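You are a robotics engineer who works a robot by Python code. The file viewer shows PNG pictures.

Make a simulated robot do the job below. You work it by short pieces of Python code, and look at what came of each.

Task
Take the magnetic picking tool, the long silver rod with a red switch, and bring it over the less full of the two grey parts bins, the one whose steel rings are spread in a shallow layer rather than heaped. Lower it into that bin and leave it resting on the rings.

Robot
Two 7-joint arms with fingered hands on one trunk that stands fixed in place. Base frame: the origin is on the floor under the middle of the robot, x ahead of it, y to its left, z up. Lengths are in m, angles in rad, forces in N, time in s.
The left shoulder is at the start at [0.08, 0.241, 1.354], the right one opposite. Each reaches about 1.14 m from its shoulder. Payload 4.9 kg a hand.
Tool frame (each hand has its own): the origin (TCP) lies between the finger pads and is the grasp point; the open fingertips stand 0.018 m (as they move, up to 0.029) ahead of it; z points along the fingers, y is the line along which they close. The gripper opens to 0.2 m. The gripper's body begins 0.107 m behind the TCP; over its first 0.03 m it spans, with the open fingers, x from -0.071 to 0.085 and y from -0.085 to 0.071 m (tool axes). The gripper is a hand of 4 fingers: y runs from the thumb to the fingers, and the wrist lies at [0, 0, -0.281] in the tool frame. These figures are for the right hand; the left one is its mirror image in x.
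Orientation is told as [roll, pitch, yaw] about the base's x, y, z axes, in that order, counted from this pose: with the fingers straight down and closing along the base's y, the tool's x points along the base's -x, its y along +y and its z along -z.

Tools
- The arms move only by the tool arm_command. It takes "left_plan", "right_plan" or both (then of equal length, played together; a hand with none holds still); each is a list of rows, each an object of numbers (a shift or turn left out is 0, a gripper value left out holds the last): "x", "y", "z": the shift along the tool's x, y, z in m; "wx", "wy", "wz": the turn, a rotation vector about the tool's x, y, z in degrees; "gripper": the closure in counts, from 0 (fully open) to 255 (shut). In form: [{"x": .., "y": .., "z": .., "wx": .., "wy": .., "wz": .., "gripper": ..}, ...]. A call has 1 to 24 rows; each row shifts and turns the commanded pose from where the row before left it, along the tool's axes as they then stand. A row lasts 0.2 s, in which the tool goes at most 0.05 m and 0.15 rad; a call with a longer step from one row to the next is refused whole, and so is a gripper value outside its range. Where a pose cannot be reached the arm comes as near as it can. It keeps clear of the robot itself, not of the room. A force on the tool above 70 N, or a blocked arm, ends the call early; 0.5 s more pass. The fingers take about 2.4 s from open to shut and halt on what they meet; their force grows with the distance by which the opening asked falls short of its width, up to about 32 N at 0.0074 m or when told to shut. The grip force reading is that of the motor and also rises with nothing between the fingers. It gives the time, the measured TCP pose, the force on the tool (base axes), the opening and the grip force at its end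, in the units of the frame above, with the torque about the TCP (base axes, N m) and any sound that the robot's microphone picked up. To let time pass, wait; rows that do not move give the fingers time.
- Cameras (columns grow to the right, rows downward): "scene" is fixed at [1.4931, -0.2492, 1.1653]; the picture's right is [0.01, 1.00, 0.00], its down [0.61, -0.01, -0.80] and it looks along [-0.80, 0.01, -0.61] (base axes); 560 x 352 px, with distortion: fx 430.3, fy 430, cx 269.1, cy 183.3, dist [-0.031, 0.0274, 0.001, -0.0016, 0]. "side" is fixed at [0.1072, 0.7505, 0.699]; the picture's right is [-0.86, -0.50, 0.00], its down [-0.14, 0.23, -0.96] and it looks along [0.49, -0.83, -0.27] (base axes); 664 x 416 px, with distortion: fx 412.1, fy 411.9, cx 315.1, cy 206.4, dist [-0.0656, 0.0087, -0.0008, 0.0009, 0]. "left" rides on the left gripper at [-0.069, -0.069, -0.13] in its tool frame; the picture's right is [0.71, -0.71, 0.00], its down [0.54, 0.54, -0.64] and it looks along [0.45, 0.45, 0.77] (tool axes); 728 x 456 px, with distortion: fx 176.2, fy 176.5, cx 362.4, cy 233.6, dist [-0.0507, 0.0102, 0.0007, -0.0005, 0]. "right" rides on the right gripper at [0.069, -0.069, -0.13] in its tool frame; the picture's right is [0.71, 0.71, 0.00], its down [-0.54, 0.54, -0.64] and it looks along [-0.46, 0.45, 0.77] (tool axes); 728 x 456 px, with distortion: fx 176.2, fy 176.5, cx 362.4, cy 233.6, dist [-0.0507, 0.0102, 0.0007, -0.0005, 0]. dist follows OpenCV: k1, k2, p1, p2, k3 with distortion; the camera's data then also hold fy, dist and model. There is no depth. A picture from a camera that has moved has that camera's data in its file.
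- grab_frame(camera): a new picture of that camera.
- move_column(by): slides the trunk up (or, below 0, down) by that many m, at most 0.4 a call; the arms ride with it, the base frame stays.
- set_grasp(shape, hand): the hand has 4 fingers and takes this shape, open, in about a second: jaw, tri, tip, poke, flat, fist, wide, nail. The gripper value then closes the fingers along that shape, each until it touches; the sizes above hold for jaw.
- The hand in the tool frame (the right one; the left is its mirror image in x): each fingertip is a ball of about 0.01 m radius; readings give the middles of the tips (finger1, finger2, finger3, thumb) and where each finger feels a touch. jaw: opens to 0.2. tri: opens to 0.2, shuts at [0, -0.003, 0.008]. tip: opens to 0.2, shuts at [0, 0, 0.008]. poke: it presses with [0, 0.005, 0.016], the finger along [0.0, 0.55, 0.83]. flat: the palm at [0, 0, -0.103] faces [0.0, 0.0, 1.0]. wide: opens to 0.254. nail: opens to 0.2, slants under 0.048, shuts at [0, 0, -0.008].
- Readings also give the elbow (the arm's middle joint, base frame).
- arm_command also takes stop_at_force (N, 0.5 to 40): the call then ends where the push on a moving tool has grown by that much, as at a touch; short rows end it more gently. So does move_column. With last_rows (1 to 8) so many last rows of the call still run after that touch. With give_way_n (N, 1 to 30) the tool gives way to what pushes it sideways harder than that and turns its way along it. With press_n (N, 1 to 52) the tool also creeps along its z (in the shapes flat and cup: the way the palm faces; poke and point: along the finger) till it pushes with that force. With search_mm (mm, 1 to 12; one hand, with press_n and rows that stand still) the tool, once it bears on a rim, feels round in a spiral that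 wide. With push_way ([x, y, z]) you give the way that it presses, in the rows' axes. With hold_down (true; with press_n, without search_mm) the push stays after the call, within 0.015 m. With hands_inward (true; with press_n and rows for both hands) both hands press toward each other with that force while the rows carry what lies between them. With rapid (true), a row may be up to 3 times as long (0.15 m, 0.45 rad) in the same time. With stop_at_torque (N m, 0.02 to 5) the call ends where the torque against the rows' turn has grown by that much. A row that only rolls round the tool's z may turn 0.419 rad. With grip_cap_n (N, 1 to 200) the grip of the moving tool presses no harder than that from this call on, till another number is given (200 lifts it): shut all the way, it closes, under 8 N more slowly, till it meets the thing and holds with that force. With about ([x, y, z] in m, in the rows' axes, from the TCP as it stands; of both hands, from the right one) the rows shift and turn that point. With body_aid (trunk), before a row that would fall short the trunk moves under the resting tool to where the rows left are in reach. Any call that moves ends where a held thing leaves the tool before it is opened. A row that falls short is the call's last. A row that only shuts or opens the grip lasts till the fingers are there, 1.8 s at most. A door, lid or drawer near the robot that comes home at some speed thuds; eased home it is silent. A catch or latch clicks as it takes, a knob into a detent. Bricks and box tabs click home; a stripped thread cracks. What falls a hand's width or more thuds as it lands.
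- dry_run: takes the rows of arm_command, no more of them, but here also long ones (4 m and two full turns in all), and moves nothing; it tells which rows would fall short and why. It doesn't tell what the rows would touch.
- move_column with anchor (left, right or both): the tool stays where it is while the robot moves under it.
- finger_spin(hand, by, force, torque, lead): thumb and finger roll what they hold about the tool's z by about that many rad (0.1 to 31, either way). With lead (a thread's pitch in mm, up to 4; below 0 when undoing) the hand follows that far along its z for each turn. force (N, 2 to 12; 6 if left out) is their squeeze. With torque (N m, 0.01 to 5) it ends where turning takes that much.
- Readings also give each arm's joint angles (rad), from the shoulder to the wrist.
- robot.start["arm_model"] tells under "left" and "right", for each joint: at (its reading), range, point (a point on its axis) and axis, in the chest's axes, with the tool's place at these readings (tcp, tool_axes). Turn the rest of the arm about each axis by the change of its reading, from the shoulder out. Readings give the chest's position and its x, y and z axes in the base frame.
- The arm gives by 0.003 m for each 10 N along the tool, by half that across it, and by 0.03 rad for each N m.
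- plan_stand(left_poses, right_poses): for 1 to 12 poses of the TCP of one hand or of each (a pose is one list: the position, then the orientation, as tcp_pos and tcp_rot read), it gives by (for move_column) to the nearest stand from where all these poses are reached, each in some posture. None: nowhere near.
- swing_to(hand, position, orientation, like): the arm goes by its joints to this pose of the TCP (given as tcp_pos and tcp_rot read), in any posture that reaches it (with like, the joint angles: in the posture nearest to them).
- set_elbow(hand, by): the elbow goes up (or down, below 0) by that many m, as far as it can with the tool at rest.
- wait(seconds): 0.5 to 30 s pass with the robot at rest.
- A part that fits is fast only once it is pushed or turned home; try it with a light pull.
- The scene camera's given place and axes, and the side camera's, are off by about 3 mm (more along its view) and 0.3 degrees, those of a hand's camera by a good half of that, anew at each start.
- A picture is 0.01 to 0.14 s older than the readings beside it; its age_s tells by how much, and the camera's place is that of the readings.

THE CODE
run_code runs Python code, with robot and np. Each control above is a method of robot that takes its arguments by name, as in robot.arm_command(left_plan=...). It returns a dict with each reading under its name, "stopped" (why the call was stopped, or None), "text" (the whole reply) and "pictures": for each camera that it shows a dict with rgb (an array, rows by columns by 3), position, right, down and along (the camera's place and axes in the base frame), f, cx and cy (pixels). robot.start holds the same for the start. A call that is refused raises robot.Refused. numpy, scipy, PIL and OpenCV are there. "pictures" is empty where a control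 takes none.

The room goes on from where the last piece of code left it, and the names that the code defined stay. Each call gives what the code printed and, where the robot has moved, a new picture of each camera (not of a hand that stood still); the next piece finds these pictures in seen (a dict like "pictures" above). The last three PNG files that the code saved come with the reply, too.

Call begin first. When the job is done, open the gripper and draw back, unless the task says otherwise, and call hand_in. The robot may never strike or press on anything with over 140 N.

Request:
begin()

```text
The code runs in /workdir/runs/start0.
t: 0.0
left_tcp_pos: [0.5466, 0.2175, 0.7488]
left_tcp_rot: [0.001, 0.002, 0.0]
left_wrist_force: [1.1, -0.4, -0.2]
left_moment: [-0.03, 0.01, -0.02]
left_grip_width: 0.1998
left_gripper_force: 0.0
left_shape: jaw
left_fingertips: [[-0.1096, -0.0006, 0.0072], [0.0002, 0.11, 0.0072], [0.11, -0.0003, 0.0084], [0.0006, -0.11, 0.0085]]
left_joint angles: [-0.038, 0.056, -0.01, 1.911, 0.002, -1.965, 1.62]
left_elbow: [0.1467, 0.2392, 0.9104]
right_tcp_pos: [0.537, -0.7108, 0.7574]
right_tcp_rot: [0.0, 0.0, -0.001]
right_wrist_force: [-0.2, -0.2, 0.6]
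right_moment: [0.02, 0.01, -0.02]
right_grip_width: 0.2
right_gripper_force: 0.1
right_shape: jaw
right_fingertips: [[0.1086, 0.0003, 0.0085], [-0.0003, 0.1086, 0.008], [-0.1089, -0.0005, 0.0079], [-0.0003, -0.1102, 0.0077]]
right_joint angles: [1.124, 0.517, -0.497, 1.351, 0.246, -1.803, -2.196]
right_elbow: [0.2069, -0.4593, 0.9807]
trunk travel left (down, up): [-0.372, 0.468]
chest position: [0.0043, -0.003, 1.3543]
chest axes: [[1.0, 0.0, -0.0031], [0.0, 1.0, 0.0017], [0.0031, -0.0017, 1.0]]
at 0 s; pictures: scene, right, left, side
```

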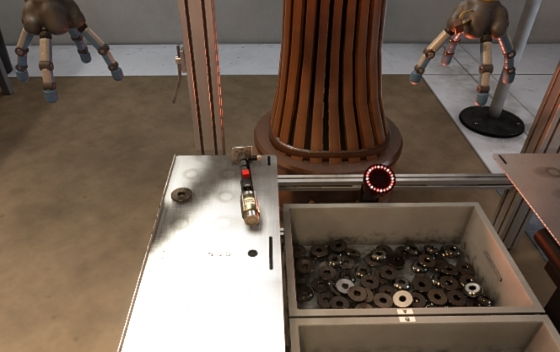

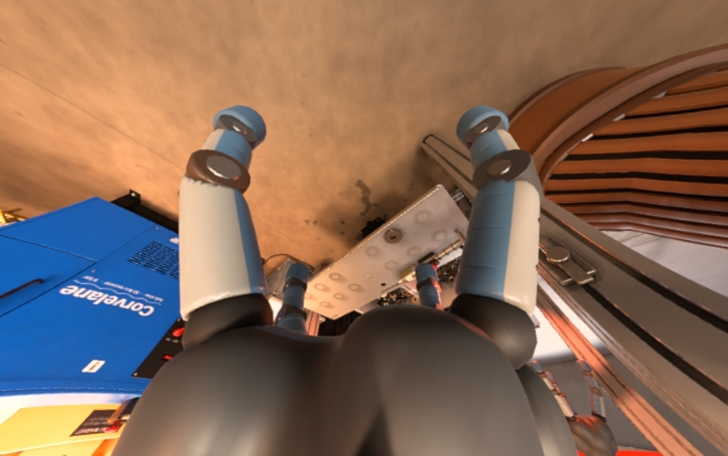

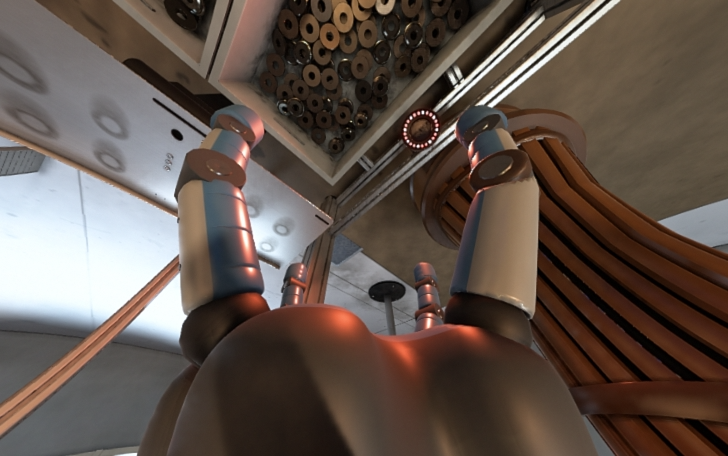

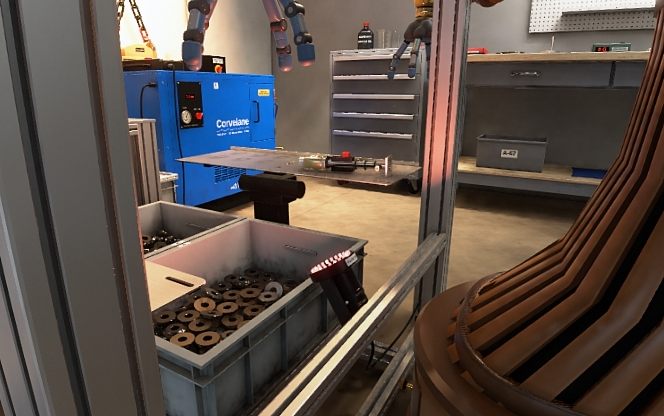

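```python
from PIL import Image
import cv2
print(robot.start.keys())
P=robot.start['pictures']
for k,v in P.items():
    print(k,{a:b for a,b in v.items() if a!='rgb'})
def up(p,name,box=None,s=3):
    im=Image.fromarray(np.asarray(p['rgb']).astype(np.uint8))
    if box: im=im.crop(box)
    im=im.resize((int(im.width*s),int(im.height*s)),Image.LANCZOS); im.save(name)
up(P['scene'],'a.png',None,2.5)
up(P['side'],'b.png',None,2.2)
up(P['left'],'c.png',None,2)
print(robot.start['arm_model'])
```

```text
dict_keys(['stopped', 'text', 't', 'left_tcp_pos', 'left_tcp_rot', 'left_wrist_force', 'left_moment', 'left_grip_width', 'left_gripper_force', 'left_shape', 'left_fingertips', 'left_joint angles', 'left_elbow', 'right_tcp_pos', 'right_tcp_rot', 'right_wrist_force', 'right_moment', 'right_grip_width', 'right_gripper_force', 'right_shape', 'right_fingertips', 'right_joint angles', 'right_elbow', 'trunk travel left (down, up)', 'chest position', 'chest axes', 'pictures', 'arm_model'])
scene {'position': array([ 1.4931, -0.2492,  1.1653]), 'right': array([0.0148, 0.9999, 0.    ]), 'down': array([ 0.606 , -0.009 , -0.7954]), 'along': array([-0.7953,  0.0118, -0.606 ]), 'f': 430.3, 'cx': 269.1, 'cy': 183.3, 'fy': 430.0, 'dist': array([-0.031 ,  0.0274,  0.001 , -0.0016,  0.    ]), 'model': 'radial', 'age_s': 0.035}
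right {'position': array([ 0.4682, -0.7795,  0.8874]), 'right': array([-7.059e-01,  7.083e-01, -5.000e-04]), 'down': array([0.5434, 0.5419, 0.6412]), 'along': array([ 0.4544,  0.4524, -0.7674]), 'f': 176.2, 'cx': 362.4, 'cy': 233.6, 'fy': 176.5, 'dist': array([-0.0507,  0.0102,  0.0007, -0.0005,  0.    ]), 'model': 'radial', 'age_s': 0.042}
left {'position': array([0.613 , 0.1488, 0.8758]), 'right': array([-0.7074, -0.7068, -0.0013]), 'down': array([-0.5406,  0.5398,  0.6453]), 'along': array([-0.4554,  0.4571, -0.7639]), 'f': 176.2, 'cx': 362.4, 'cy': 233.6, 'fy': 176.5, 'dist': array([-0.0507,  0.0102,  0.0007, -0.0005,  0.    ]), 'model': 'radial', 'age_s': 0.03}
side {'position': array([0.1072, 0.7505, 0.699 ]), 'right': array([-0.8634, -0.5044,  0.    ]), 'down': array([-0.136 ,  0.2327, -0.963 ]), 'along': array([ 0.4858, -0.8315, -0.2695]), 'f': 412.1, 'cx': 315.1, 'cy': 206.4, 'fy': 411.9, 'dist': array([-0.0656,  0.0087, -0.0008,  0.0009,  0.    ]), 'model': 'radial', 'age_s': 0.03}
{'left': {'at': [-0.03857, 0.0555, -0.01012, 1.91131, 0.00122, -1.96472, 1.61984], 'range': [[-1.8675, 1.8675], [-1.15192, 2.16421], [-2.56563, 2.56563], [0.03491, 2.56563], [-2.86234, 2.86234], [-2.00713, 2.00713], [-3.00197, 3.00197]], 'point': [[0.0754, 0.2434, 0.1103], [0.0758, 0.2432, 0.0], [0.0836, 0.2427, -0.134], [0.1433, 0.2395, -0.444], [0.2809, 0.2328, -0.4308], [0.5392, 0.2204, -0.3217], [0.5396, 0.2202, -0.3917]], 'axis': [[-0.0031, 0.0017, 1.0], [-0.0386, -0.9993, 0.0016], [-0.0586, 0.0038, 0.9983], [-0.0486, -0.9988, 0.001], [-0.9203, 0.0444, -0.3888], [-0.0491, -0.9988, 0.0021], [-0.0053, 0.0023, 1.0]], 'slides': [False, False, False, False, False, False, False], 'tcp': [0.5407, 0.2197, -0.6024], 'tool_axes': [[-1.0, 0.0, -0.0053], [0.0, 1.0, -0.0023], [0.0053, -0.0023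, -1.0]]}, 'right': {'at': [1.12486, 0.51627, -0.49742, 1.35123, 0.24557, -1.80345, -2.19528], 'range': [[-1.8675, 1.8675], [-1.15192, 2.16421], [-2.56563, 2.56563], [0.03491, 2.56563], [-2.86234, 2.86234], [-2.00713, 2.00713], [-3.00197, 3.00197]], 'point': [[0.0754, -0.2385, 0.1111], [0.0758, -0.2387, 0.0008], [0.1047, -0.2986, -0.1157], [0.2036, -0.4585, -0.3694], [0.3095, -0.5473, -0.3771], [0.5306, -0.7069, -0.3104], [0.5311, -0.7071, -0.3804]], 'axis': [[0.0031, -0.0017, -1.0], [-0.9022, -0.4313, -0.0021], [0.2156, -0.4469, -0.8682], [-0.6146, -0.7531, 0.235], [0.7876, -0.5687, 0.2374], [-0.5851, -0.8109, -0.0013], [0.0065, -0.0031, -1.0]], 'slides': [False, False, False, False, False, False, False], 'tcp': [0.5324, -0.7078, -0.5911], 'tool_axes': [[-1.0, 0.0006, -0.0065], [0.0006, 1.0, -0.0031], [0.0065, -0.0031, -1.0]]}}
at 0 s; pictures: a.png, b.png, c.png
```

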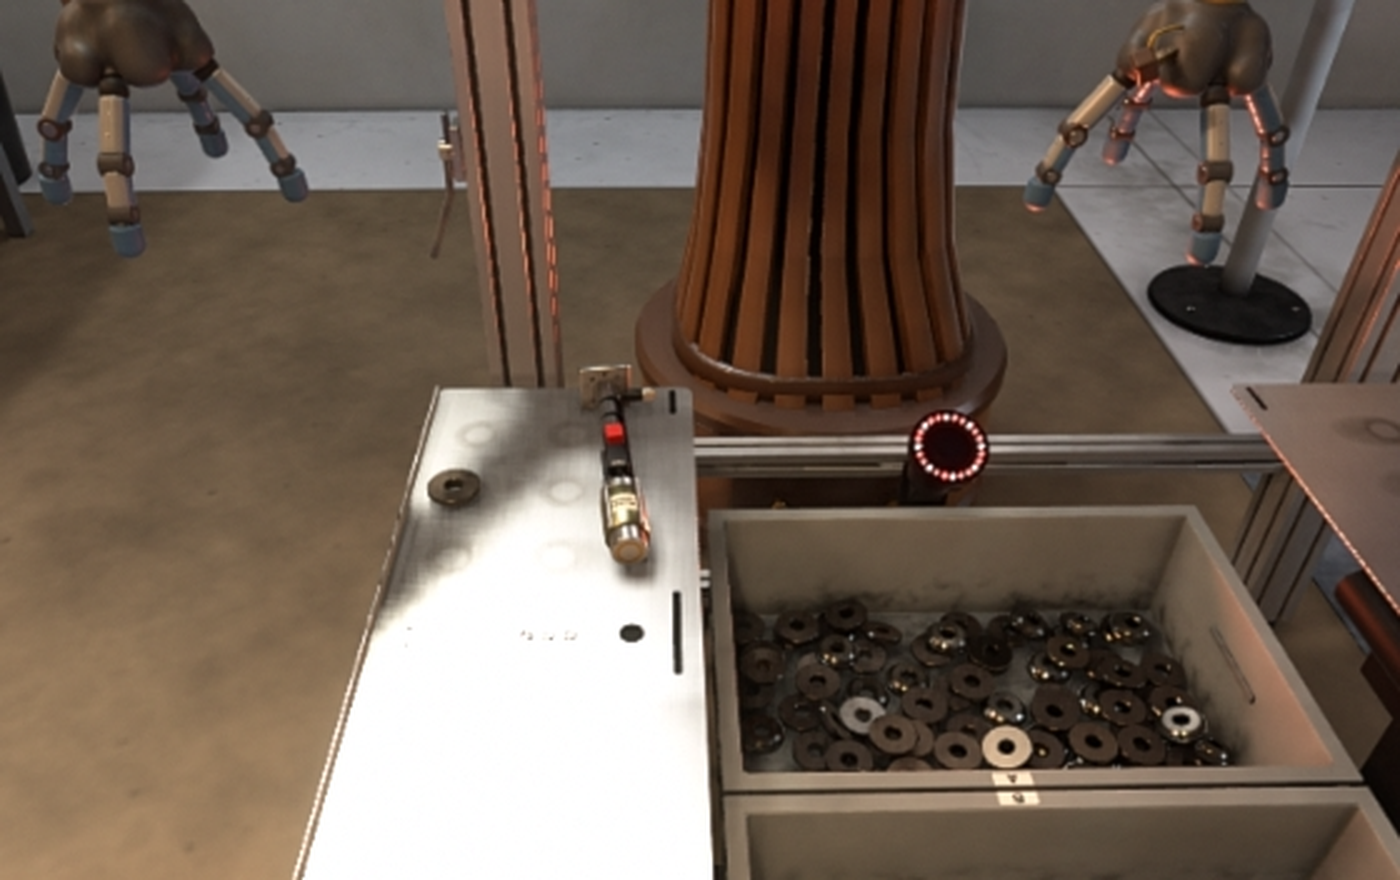

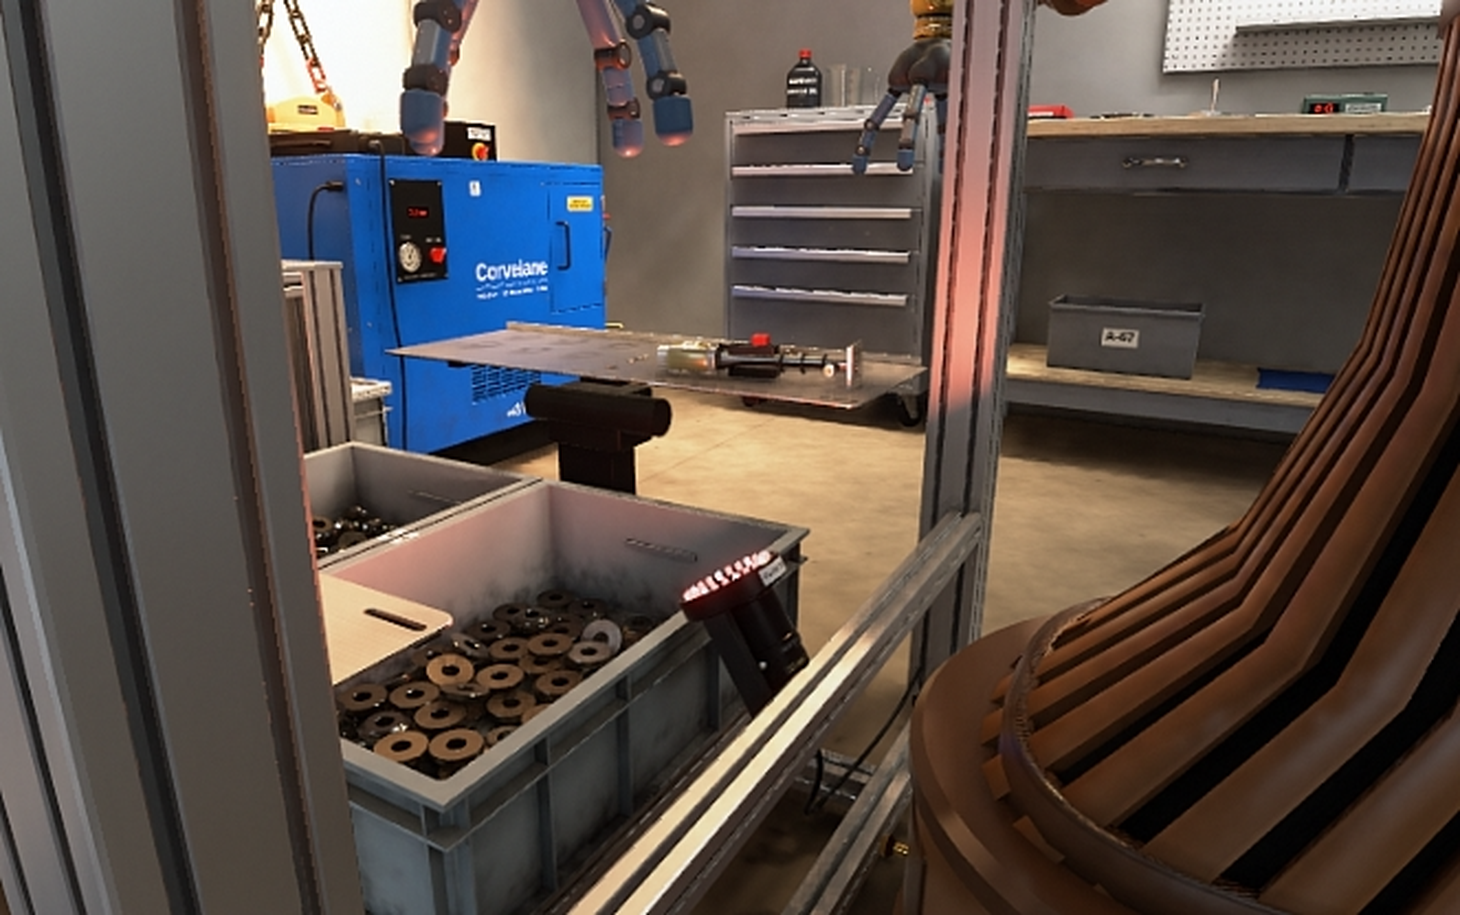

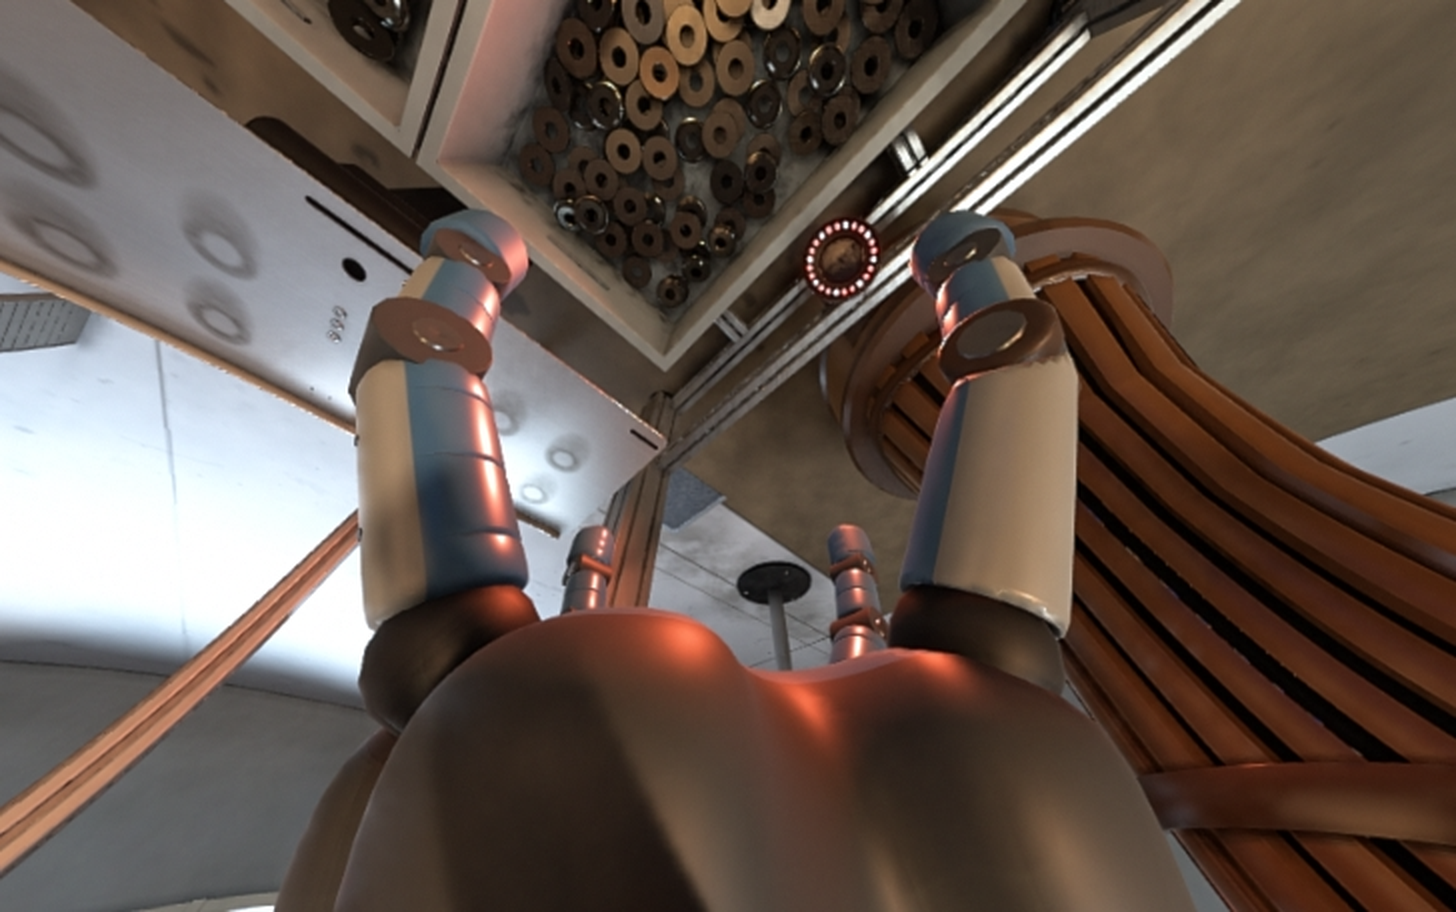

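```python
from scipy.spatial.transform import Rotation as Rot
def K(p): return np.array([[p['f'],0,p['cx']],[0,p.get('fy',p['f']),p['cy']],[0,0,1.]])
def ray(p,u,v):
    x=cv2.undistortPointsIter(np.array([[[u,v]]],float),K(p),np.array(p['dist'],float),None,None,(cv2.TERM_CRITERIA_COUNT|cv2.TERM_CRITERIA_EPS,100,1e-9))[0,0]
    d=x[0]*np.array(p['right'])+x[1]*np.array(p['down'])+np.array(p['along'])
    return np.array(p['position']),d/np.linalg.norm(d)
def onz(p,u,v,z):
    o,d=ray(p,u,v); return o+d*(z-o[2])/d[2]
def tri(*obs):
    A=np.zeros((3,3));b=np.zeros(3);rs=[]
    for p,u,v in obs:
        o,d=ray(p,u,v);M=np.eye(3)-np.outer(d,d);A+=M;b+=M@o;rs.append((o,M))
    x=np.linalg.solve(A,b)
    return x.round(4),[round(float(np.linalg.norm(M@(x-o))),4) for o,M in rs]
def proj(p,X):
    X=np.atleast_2d(np.array(X,float))-np.array(p['position'])
    R=np.array([p['right'],p['down'],p['along']])
    c=X@R.T
    return cv2.projectPoints(c,np.zeros(3),np.zeros(3),K(p),np.array(p['dist'],float))[0][:,0]
def crop(p,name,box,s=8,grid=10):
    from PIL import ImageDraw
    im=Image.fromarray(np.asarray(p['rgb']).astype(np.uint8)).crop(box)
    im=im.resize((int(im.width*s),int(im.height*s)),Image.BICUBIC)
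    d=ImageDraw.Draw(im)
    if grid:
        for u in range((box[0]//grid+1)*grid,box[2],grid):
            x=(u-box[0]+.5)*s; d.line([(x,0),(x,8)],fill=(0,255,0)); d.text((x+2,8),str(u),fill=(0,255,0))
        for v in range((box[1]//grid+1)*grid,box[3],grid):
            y=(v-box[1]+.5)*s; d.line([(0,y),(8,y)],fill=(0,255,0)); d.text((10,y-4),str(v),fill=(0,255,0))
    im.save(name)
S=P['scene'];D=P['side']
crop(S,'a.png',(200,130,300,240),9)
crop(D,'b.png',(280,135,420,195),10)
print('switch',tri((S,245.5,173),(D,346,154)))
print('tip',tri((S,251.5,219),(D,299,163)))
print('binA far right corner',tri((S,289,314),(D,247,218)))
print('binA near right corner',tri((S,283,204),(D,368,240)))
print('binA near left corner',tri((S,478,203),(D,201,369)))
```

```text
switch (array([ 0.6162, -0.2951,  0.5291]), [0.0011, 0.0011])
tip (array([ 0.758 , -0.2762,  0.4967]), [0.0052, 0.0052])
binA far right corner (array([ 0.8943, -0.1907,  0.3259]), [0.0054, 0.0054])
binA near right corner (array([ 0.497 , -0.1918,  0.3259]), [0.0011, 0.0011])
binA near left corner (array([0.495 , 0.4081, 0.3218]), [0.0002, 0.0002])
at 0 s; pictures: a.png, b.png
```

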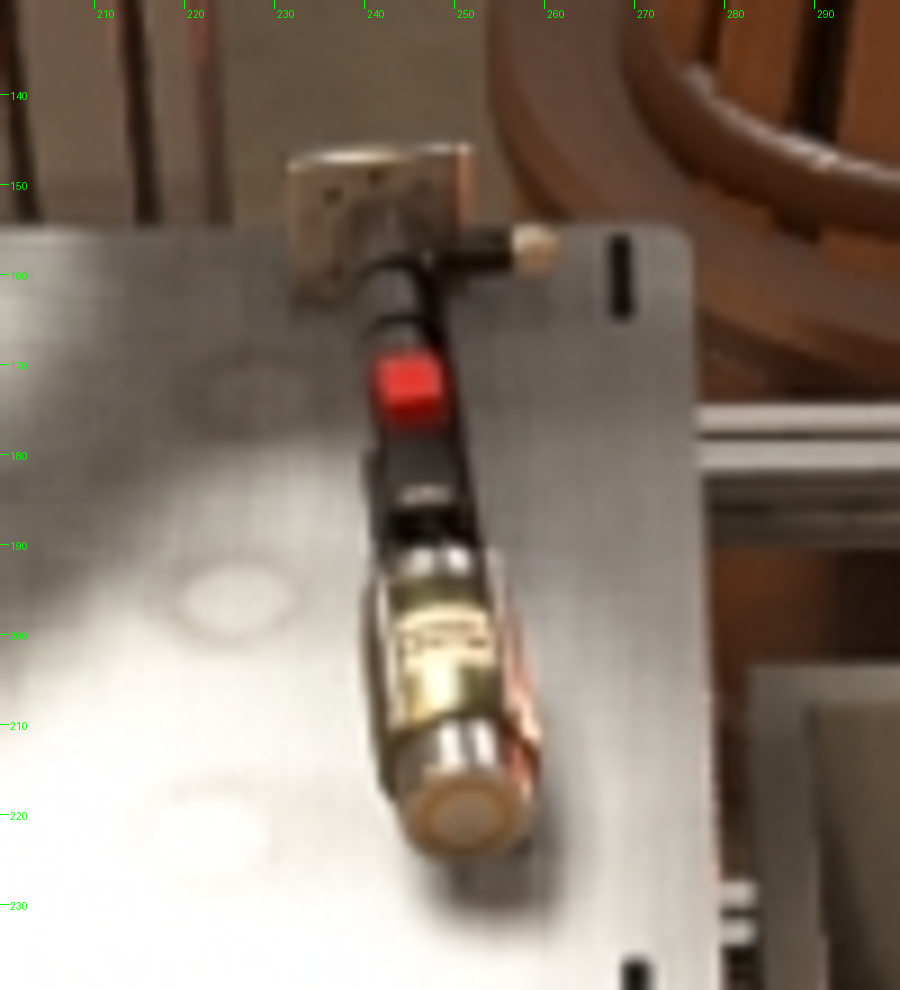

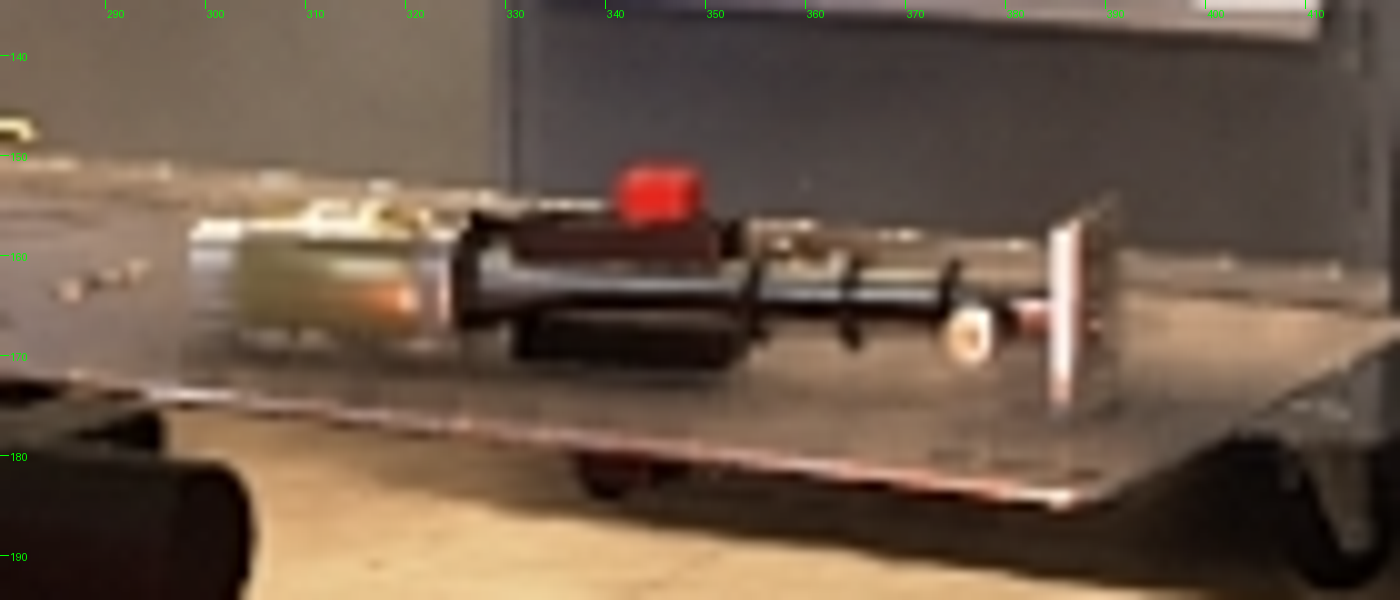

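```python
L=P['left'];Rr=P['right']
print('plate near-left corner',tri((S,276,155),(D,387,184.5)))
print('plate near-right corner',tri((S,175,155),(D,421,167)))
for uv in [(276,155),(175,155),(285,351),(118,351),(182,195)]: print(uv,onz(S,*uv,0.475).round(3))
print('plate far corners',onz(D,176,160,0.475),onz(D,231,148,0.475))
print('left plate corner',tri((S,493,154),(D,206,280),(L,333,220)))
# post: intersect vertical planes
def vert(p1,uv1,p2,uv2):
    o1,d1=ray(p1,*uv1);o2,d2=ray(p2,*uv2)
    t=np.linalg.solve(np.array([d1[:2],-d2[:2]]).T,(o2-o1)[:2]); return (o1+t[0]*d1).round(3),(o2+t[1]*d2).round(3)
print('post',vert(S,(205,100),D,(441,100)), vert(S,(197,2),D,(451,2)))
print('ring light',tri((S,379,178),(D,333,262),(L,421,129)))
print('rail',tri((S,500,180),(L,340,215)))
up(Rr,'a.png',None,2)
```

```text
plate near-left corner (array([ 0.4588, -0.2128,  0.4761]), [0.0031, 0.0031])
plate near-right corner (array([ 0.4569, -0.5036,  0.4768]), [0.0039, 0.0039])
(276, 155) [ 0.452 -0.214  0.475]
(175, 155) [ 0.447 -0.507  0.475]
(285, 351) [ 1.073 -0.215  0.475]
(118, 351) [ 1.069 -0.508  0.475]
(182, 195) [ 0.633 -0.459  0.475]
plate far corners [ 1.21955238 -0.20907151  0.475     ] [ 1.26096135 -0.53700586  0.475     ]
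left plate corner (array([0.4629, 0.4162, 0.4747]), [0.0061, 0.0031, 0.0051])
post (array([ 0.39 , -0.413,  0.621]), array([ 0.39 , -0.413,  0.678])) (array([ 0.381, -0.41 ,  0.882]), array([ 0.381, -0.41 ,  0.926]))
ring light (array([0.4507, 0.1006, 0.3836]), [0.0033, 0.0035, 0.0052])
rail (array([0.4215, 0.479 , 0.351 ]), [0.0191, 0.0191])
at 0 s; pictures: a.png
```

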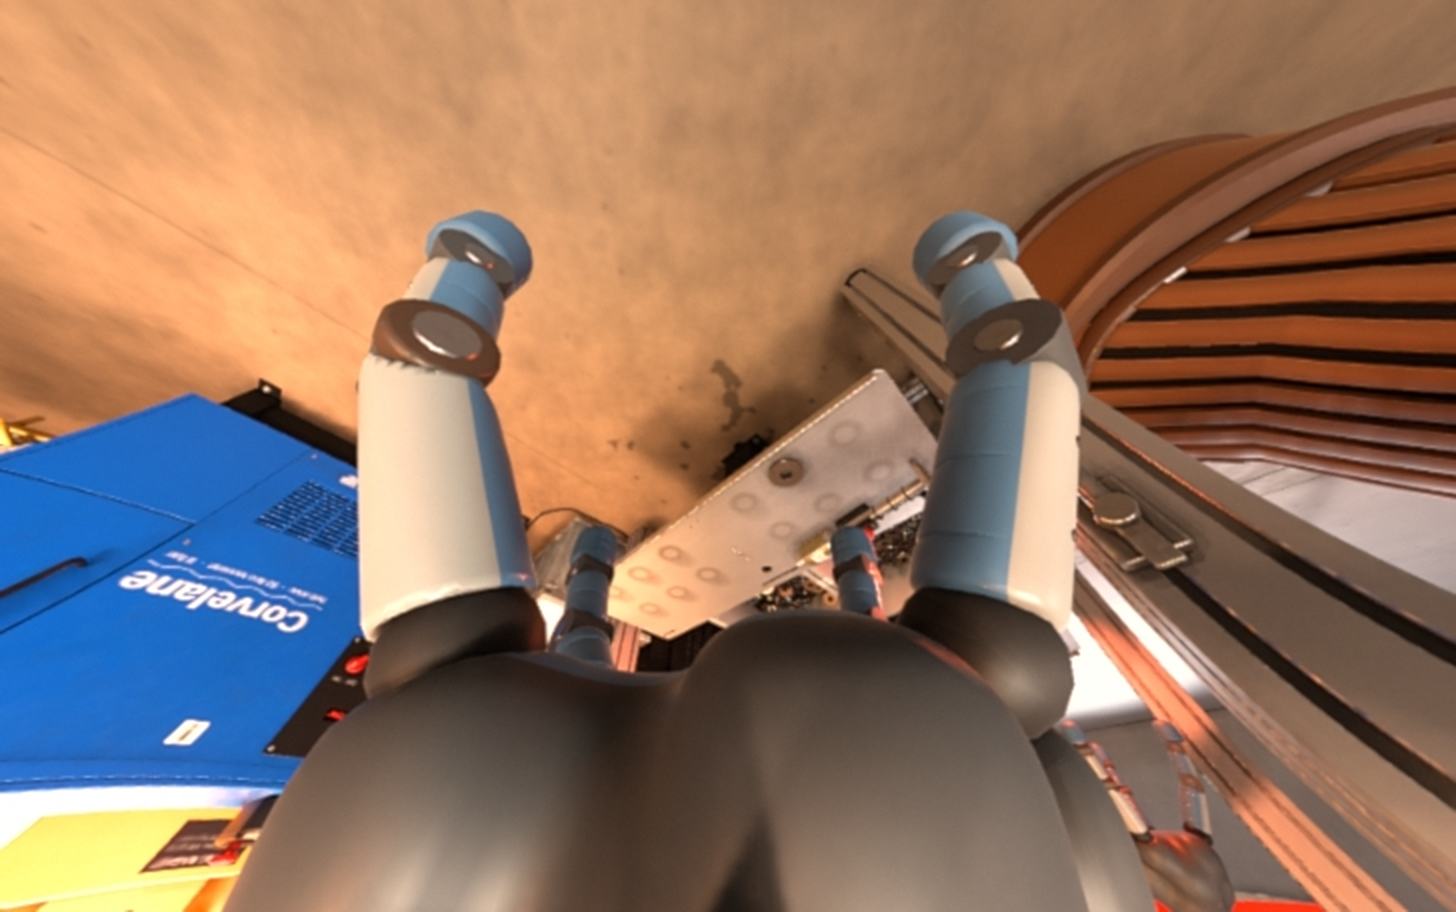

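```python
R0=np.diag([-1.,1,-1])
def Rof(rpy): return Rot.from_euler('xyz',rpy).as_matrix()@R0
def rpyof(R): return Rot.from_matrix(R@R0).as_euler('xyz')
st=dict(robot.start)
def upd(r):
    global st
    for k,v in r.items():
        if k!='pictures': st[k]=v
    return r
def show(r=None,h='left'):
    r=r or st
    print('t',r.get('t'),'stopped',r.get('stopped'))
    for k in ['tcp_pos','tcp_rot','wrist_force','moment','grip_width','gripper_force','joint angles','elbow']:
        print(' ',k,r.get(h+'_'+k))
    print('  chest',r.get('chest position'))
def rows_to(pos,rpy,h='left',step=0.04,astep=0.12,p0=None,Rs=None,n=None):
    p=np.array(st[h+'_tcp_pos'] if p0 is None else p0,float);R=Rof(st[h+'_tcp_rot']) if Rs is None else Rs
    Rt=Rof(rpy) if np.ndim(rpy)==1 else rpy;dp=np.array(pos)-p
    rv=Rot.from_matrix(R.T@Rt).as_rotvec()
    n=n or int(max(1,np.ceil(np.linalg.norm(dp)/step),np.ceil(np.linalg.norm(rv)/astep)))
    rows=[]
    for i in range(n):
        s=R.T@(dp/n);w=np.degrees(rv/n)
        rows.append(dict(x=float(s[0]),y=float(s[1]),z=float(s[2]),wx=float(w[0]),wy=float(w[1]),wz=float(w[2])))
        R=R@Rot.from_rotvec(rv/n).as_matrix()
    return rows
def go(pos,rpy,h='left',step=0.04,astep=0.12,**kw):
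    rows=rows_to(pos,rpy,h,step,astep)
    for i in range(0,len(rows),24):
        r=upd(robot.arm_command(**{h+'_plan':rows[i:i+24]},**kw))
        if r['stopped']: print('STOP',r['stopped']);break
    return r
def dry(pos,rpy,h='left'):
    rows=rows_to(pos,rpy,h,n=12)
    r=robot.dry_run(**{h+'_plan':rows}); print(r['text'])
dry([0.72,0.1,0.78],[0,0,-2.356])
```

```text
every row is in reach
left fingertips at the last pose, as now bent (base frame): [[0.64, 0.023, 0.773], [0.796, 0.023, 0.773], [0.796, 0.178, 0.773], [0.64, 0.178, 0.772]]
at 0 s; pictures: scene, side
```

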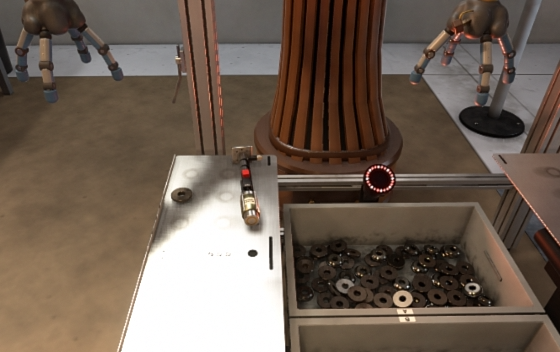

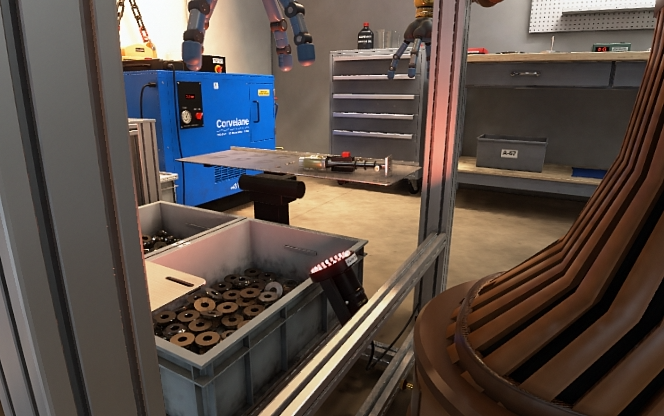

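```python
r=go([0.72,0.1,0.76],[0,0,-2.356]);show()
V1=robot.grab_frame(camera='left')['pictures']['left']
up(V1,'a.png',None,2)
```

```text
t 4.5 stopped None
  tcp_pos [0.717, 0.0981, 0.7598]
  tcp_rot [0.002, 0.0, -2.358]
  wrist_force [-0.6, -0.7, -0.8]
  moment [0.01, 0.0, 0.0]
  grip_width 0.1998
  gripper_force 0.1
  joint angles [0.014, 0.489, -0.347, 1.37, 0.166, -1.824, -0.449]
  elbow [0.3265, 0.2284, 0.9759]
  chest [0.0041, -0.0034, 1.3539]
at 4 s; pictures: scene, left, side, a.png
```

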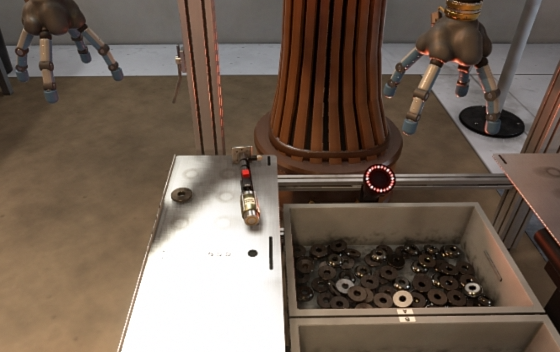

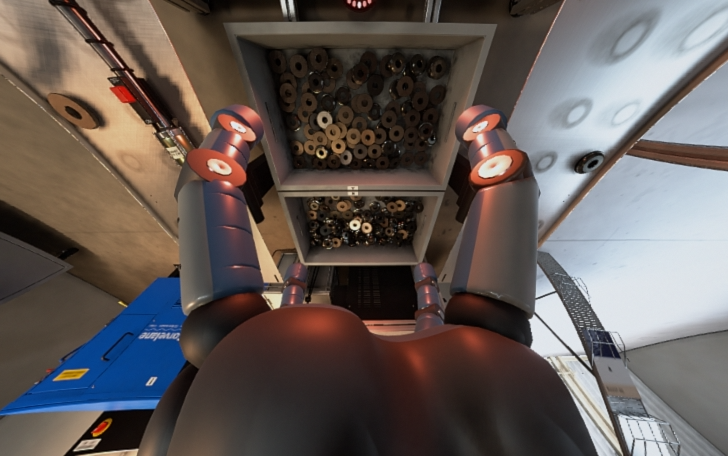

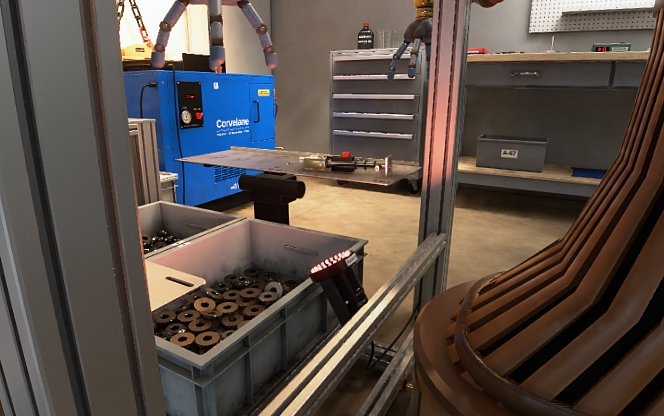

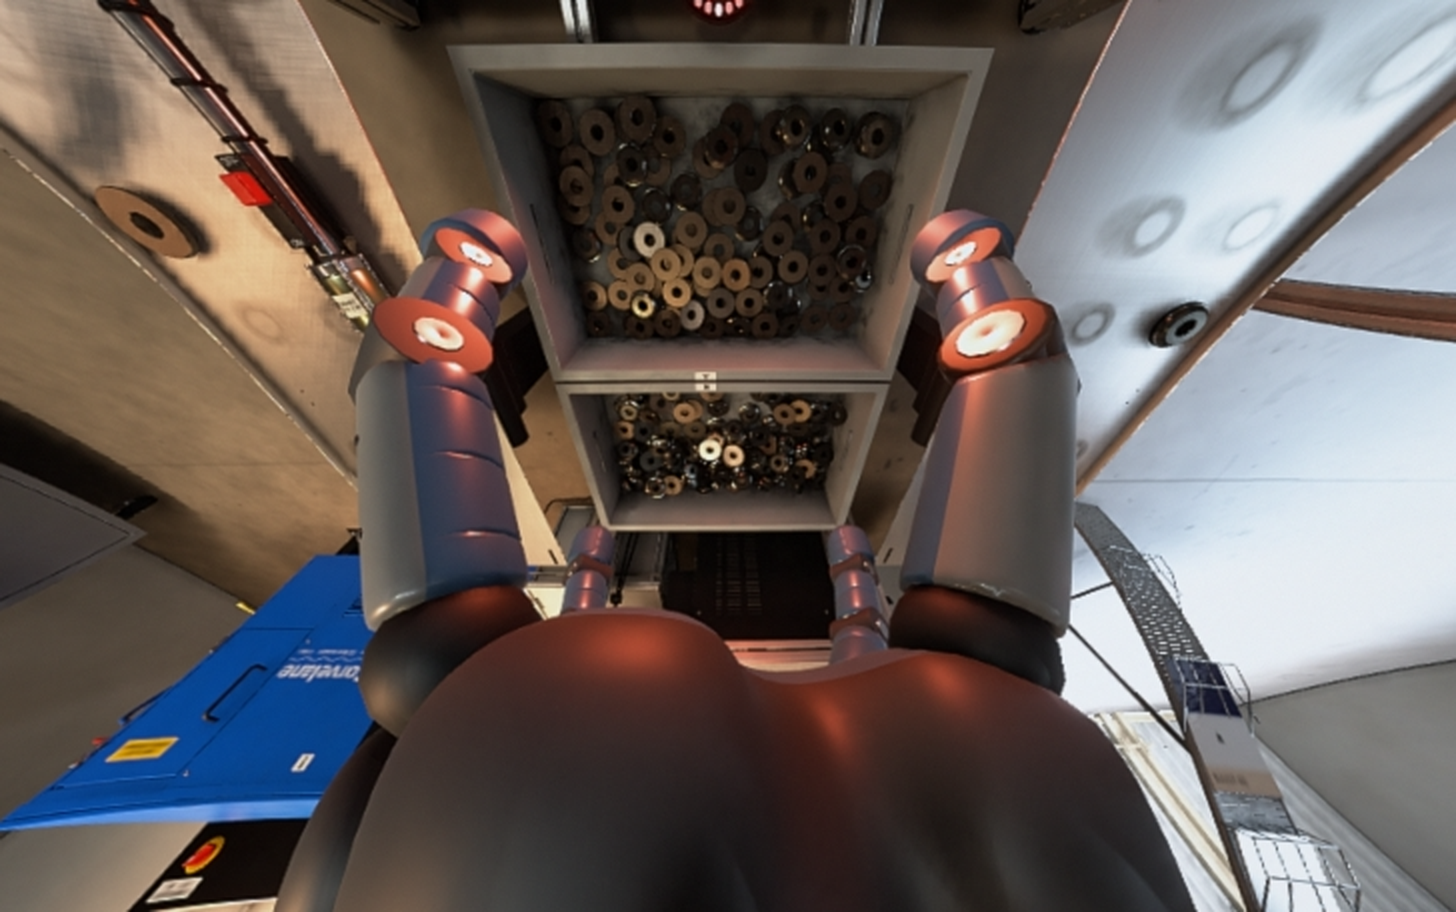

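```python
dry([0.95,0.1,0.70],[0,0,-2.356])
Rv=Rot.from_euler('y',-0.35).as_matrix()@Rof([0,0,-2.356])
print(rpyof(Rv),Rv[:,2])
dry([0.92,0.1,0.72],rpyof(Rv))
for uv in [(178,48),(175,102),(183,60)]:
    o,d=ray(S,*uv); print(o+d*(0.38-o[0])/d[0])
print(tri((S,178,59),(Rr,557,254)))
```

```text
left hand would fall short: row 8, 9, 10, 11, 12 (row 8: the arm is stretched; short by 0.014 m and 0.0 rad; no clear posture reaches the last pose from here; with body_aid the robot looks for a place from which the rows are in reach)
left fingertips at the last pose, as now bent (base frame): [[0.874, 0.025, 0.694], [1.029, 0.025, 0.694], [1.029, 0.181, 0.694], [0.873, 0.181, 0.694]]
[ 0.25264785  0.24485763 -2.32474927] [ 0.34289781  0.         -0.93937271]
every row is in reach
left fingertips at the last pose, as now bent (base frame): [[0.851, 0.025, 0.688], [0.997, 0.025, 0.742], [0.997, 0.181, 0.742], [0.851, 0.18, 0.688]]
[ 0.38       -0.47142328  0.76654443]
[ 0.38       -0.49960196  0.61054304]
[ 0.38       -0.4622257   0.73380832]
(array([ 0.3975, -0.4744,  0.737 ]), [0.0064, 0.0064])
at 4 s; pictures: scene, side
```

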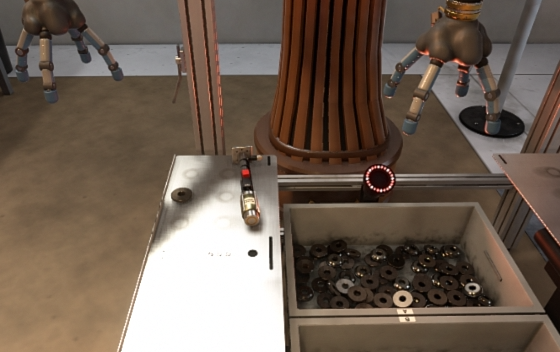

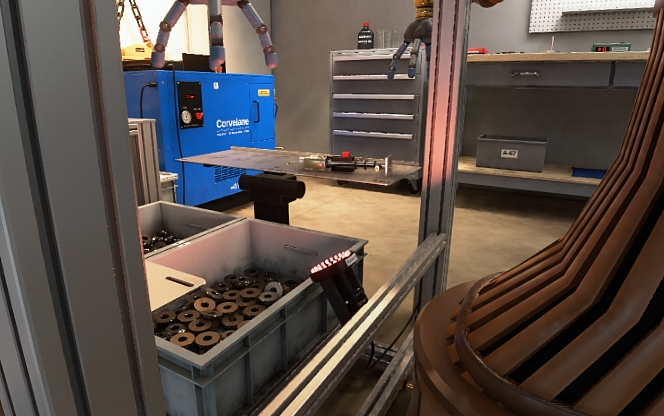

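```python
r=go([0.92,0.1,0.72],rpyof(Rv));show()
V2=robot.grab_frame(camera='left')['pictures']['left']
crop(V2,'a.png',(240,0,490,260),5,20)
dry([0.33,-0.84,0.88],[0,0,-0.3],'right')
```

```text
t 6.8 stopped None
  tcp_pos [0.923, 0.1041, 0.7188]
  tcp_rot [0.249, 0.248, -2.325]
  wrist_force [0.0, -0.9, 0.1]
  moment [0.01, 0.0, 0.02]
  grip_width 0.1998
  gripper_force 0.0
  joint angles [-0.068, 0.815, -0.332, 0.661, 0.136, -1.114, -0.483]
  elbow [0.4279, 0.2046, 1.0762]
  chest [0.0056, -0.003, 1.3533]
every row is in reach
right fingertips at the last pose, as now bent (base frame): [[0.225, -0.807, 0.872], [0.361, -0.735, 0.873], [0.433, -0.871, 0.873], [0.297, -0.944, 0.873]]
at 7 s; pictures: scene, left, side, a.png
```

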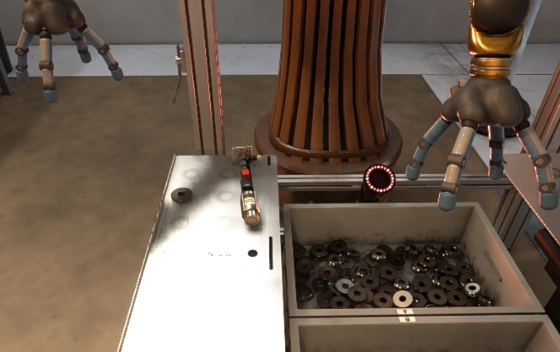

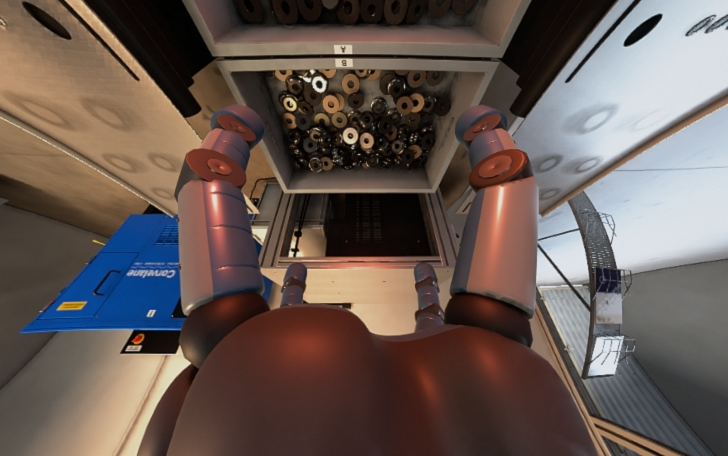

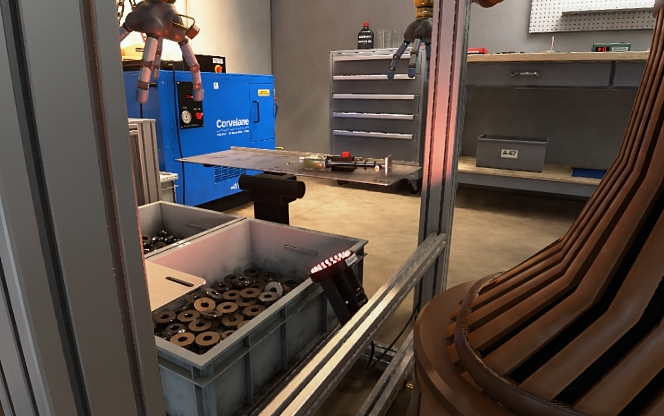

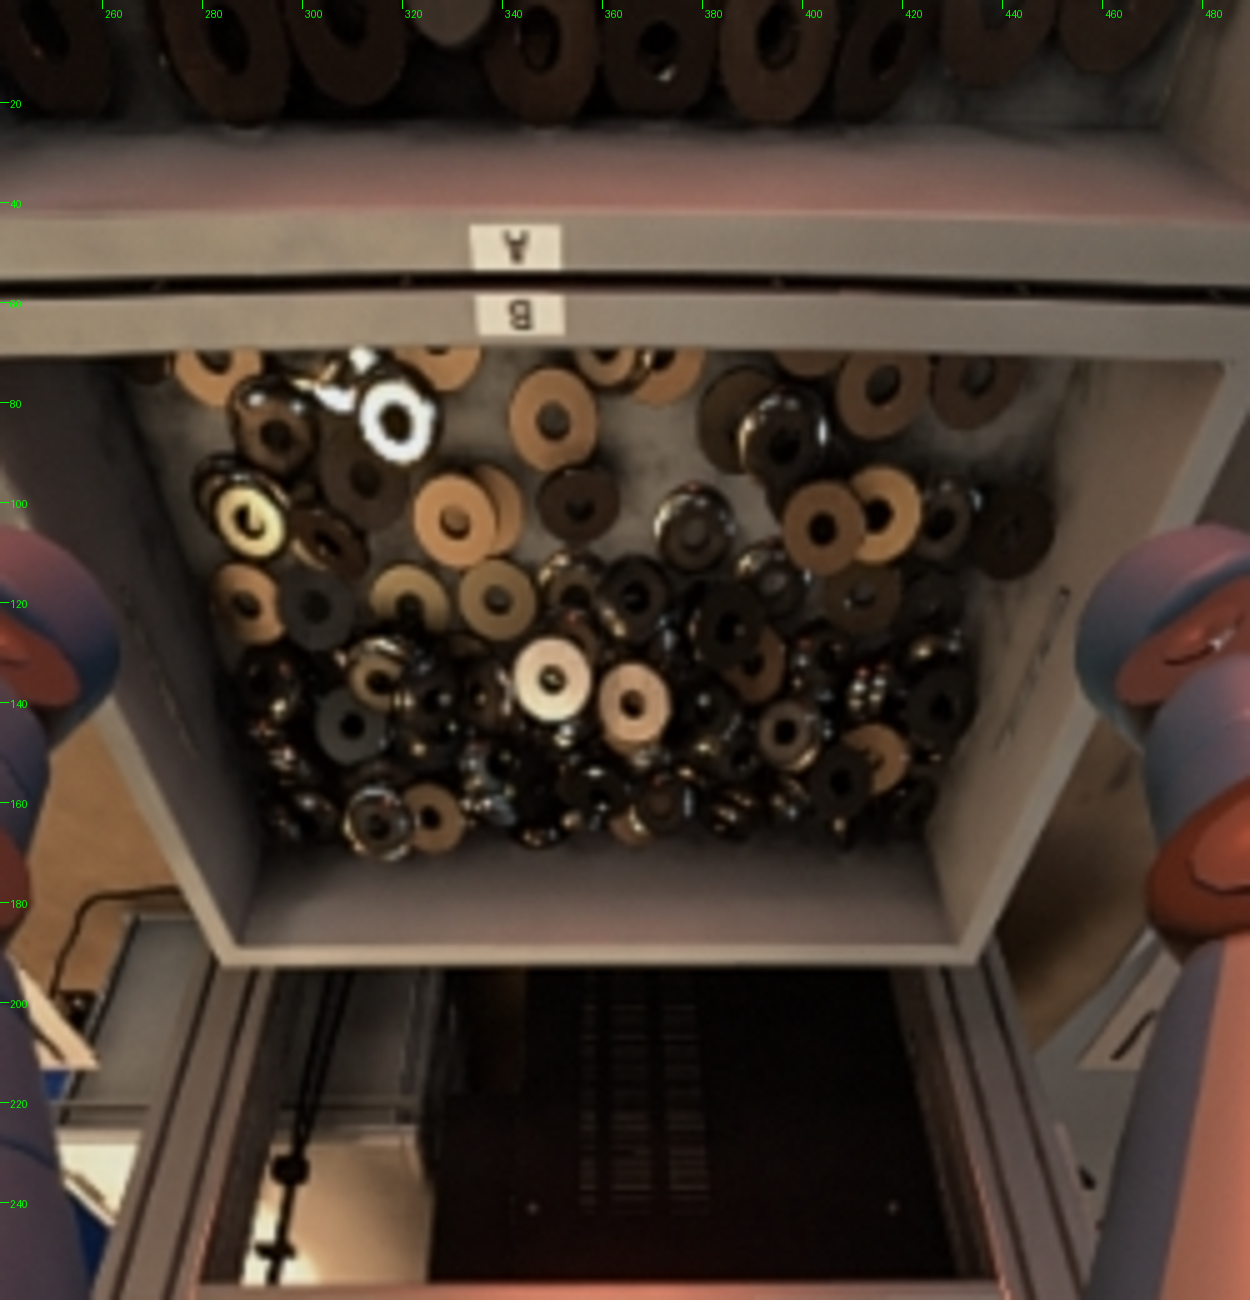

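```python
r=go([0.33,-0.84,0.88],[0,0,-0.3],'right');show(h='right')
crop(V1,'a.png',(250,30,470,275),5.5,20)
crop(S,'b.png',(280,225,520,320),6,20)
print('B',tri((V2,350,135.3),(V1,354.5,224.5)),tri((V2,366,140.3),(V1,366.5,227.5)),tri((V2,404,105),(V1,391.5,206)),tri((V2,331,103.5),(V1,341.5,205.5)))
print('A',tri((S,402.5,298.5),(D,204,304)),tri((S,344.5,286),(V1,324,119.5)))
```

```text
t 9.6 stopped None
  tcp_pos [0.3288, -0.8403, 0.8832]
  tcp_rot [-0.002, -0.001, -0.296]
  wrist_force [0.8, 0.5, -0.4]
  moment [-0.02, 0.01, 0.0]
  grip_width 0.2
  gripper_force 0.0
  joint angles [1.689, 0.658, -0.756, 1.562, 0.483, -2.019, -2.098]
  elbow [0.0726, -0.5396, 1.0178]
  chest [0.0038, -0.003, 1.3539]
B (array([1.147 , 0.0592, 0.193 ]), [0.0028, 0.0028]) (array([1.1637, 0.1176, 0.1962]), [0.0017, 0.0017]) (array([1.0557, 0.2368, 0.1713]), [0.0037, 0.0037]) (array([ 1.0596e+00, -6.0000e-04,  1.5680e-01]), [0.004, 0.004])
A (array([0.7705, 0.1271, 0.2155]), [0.006, 0.006]) (array([ 0.7016, -0.0279,  0.1953]), [0.0053, 0.0053])
at 10 s; pictures: scene, right, side, a.png, b.png
```

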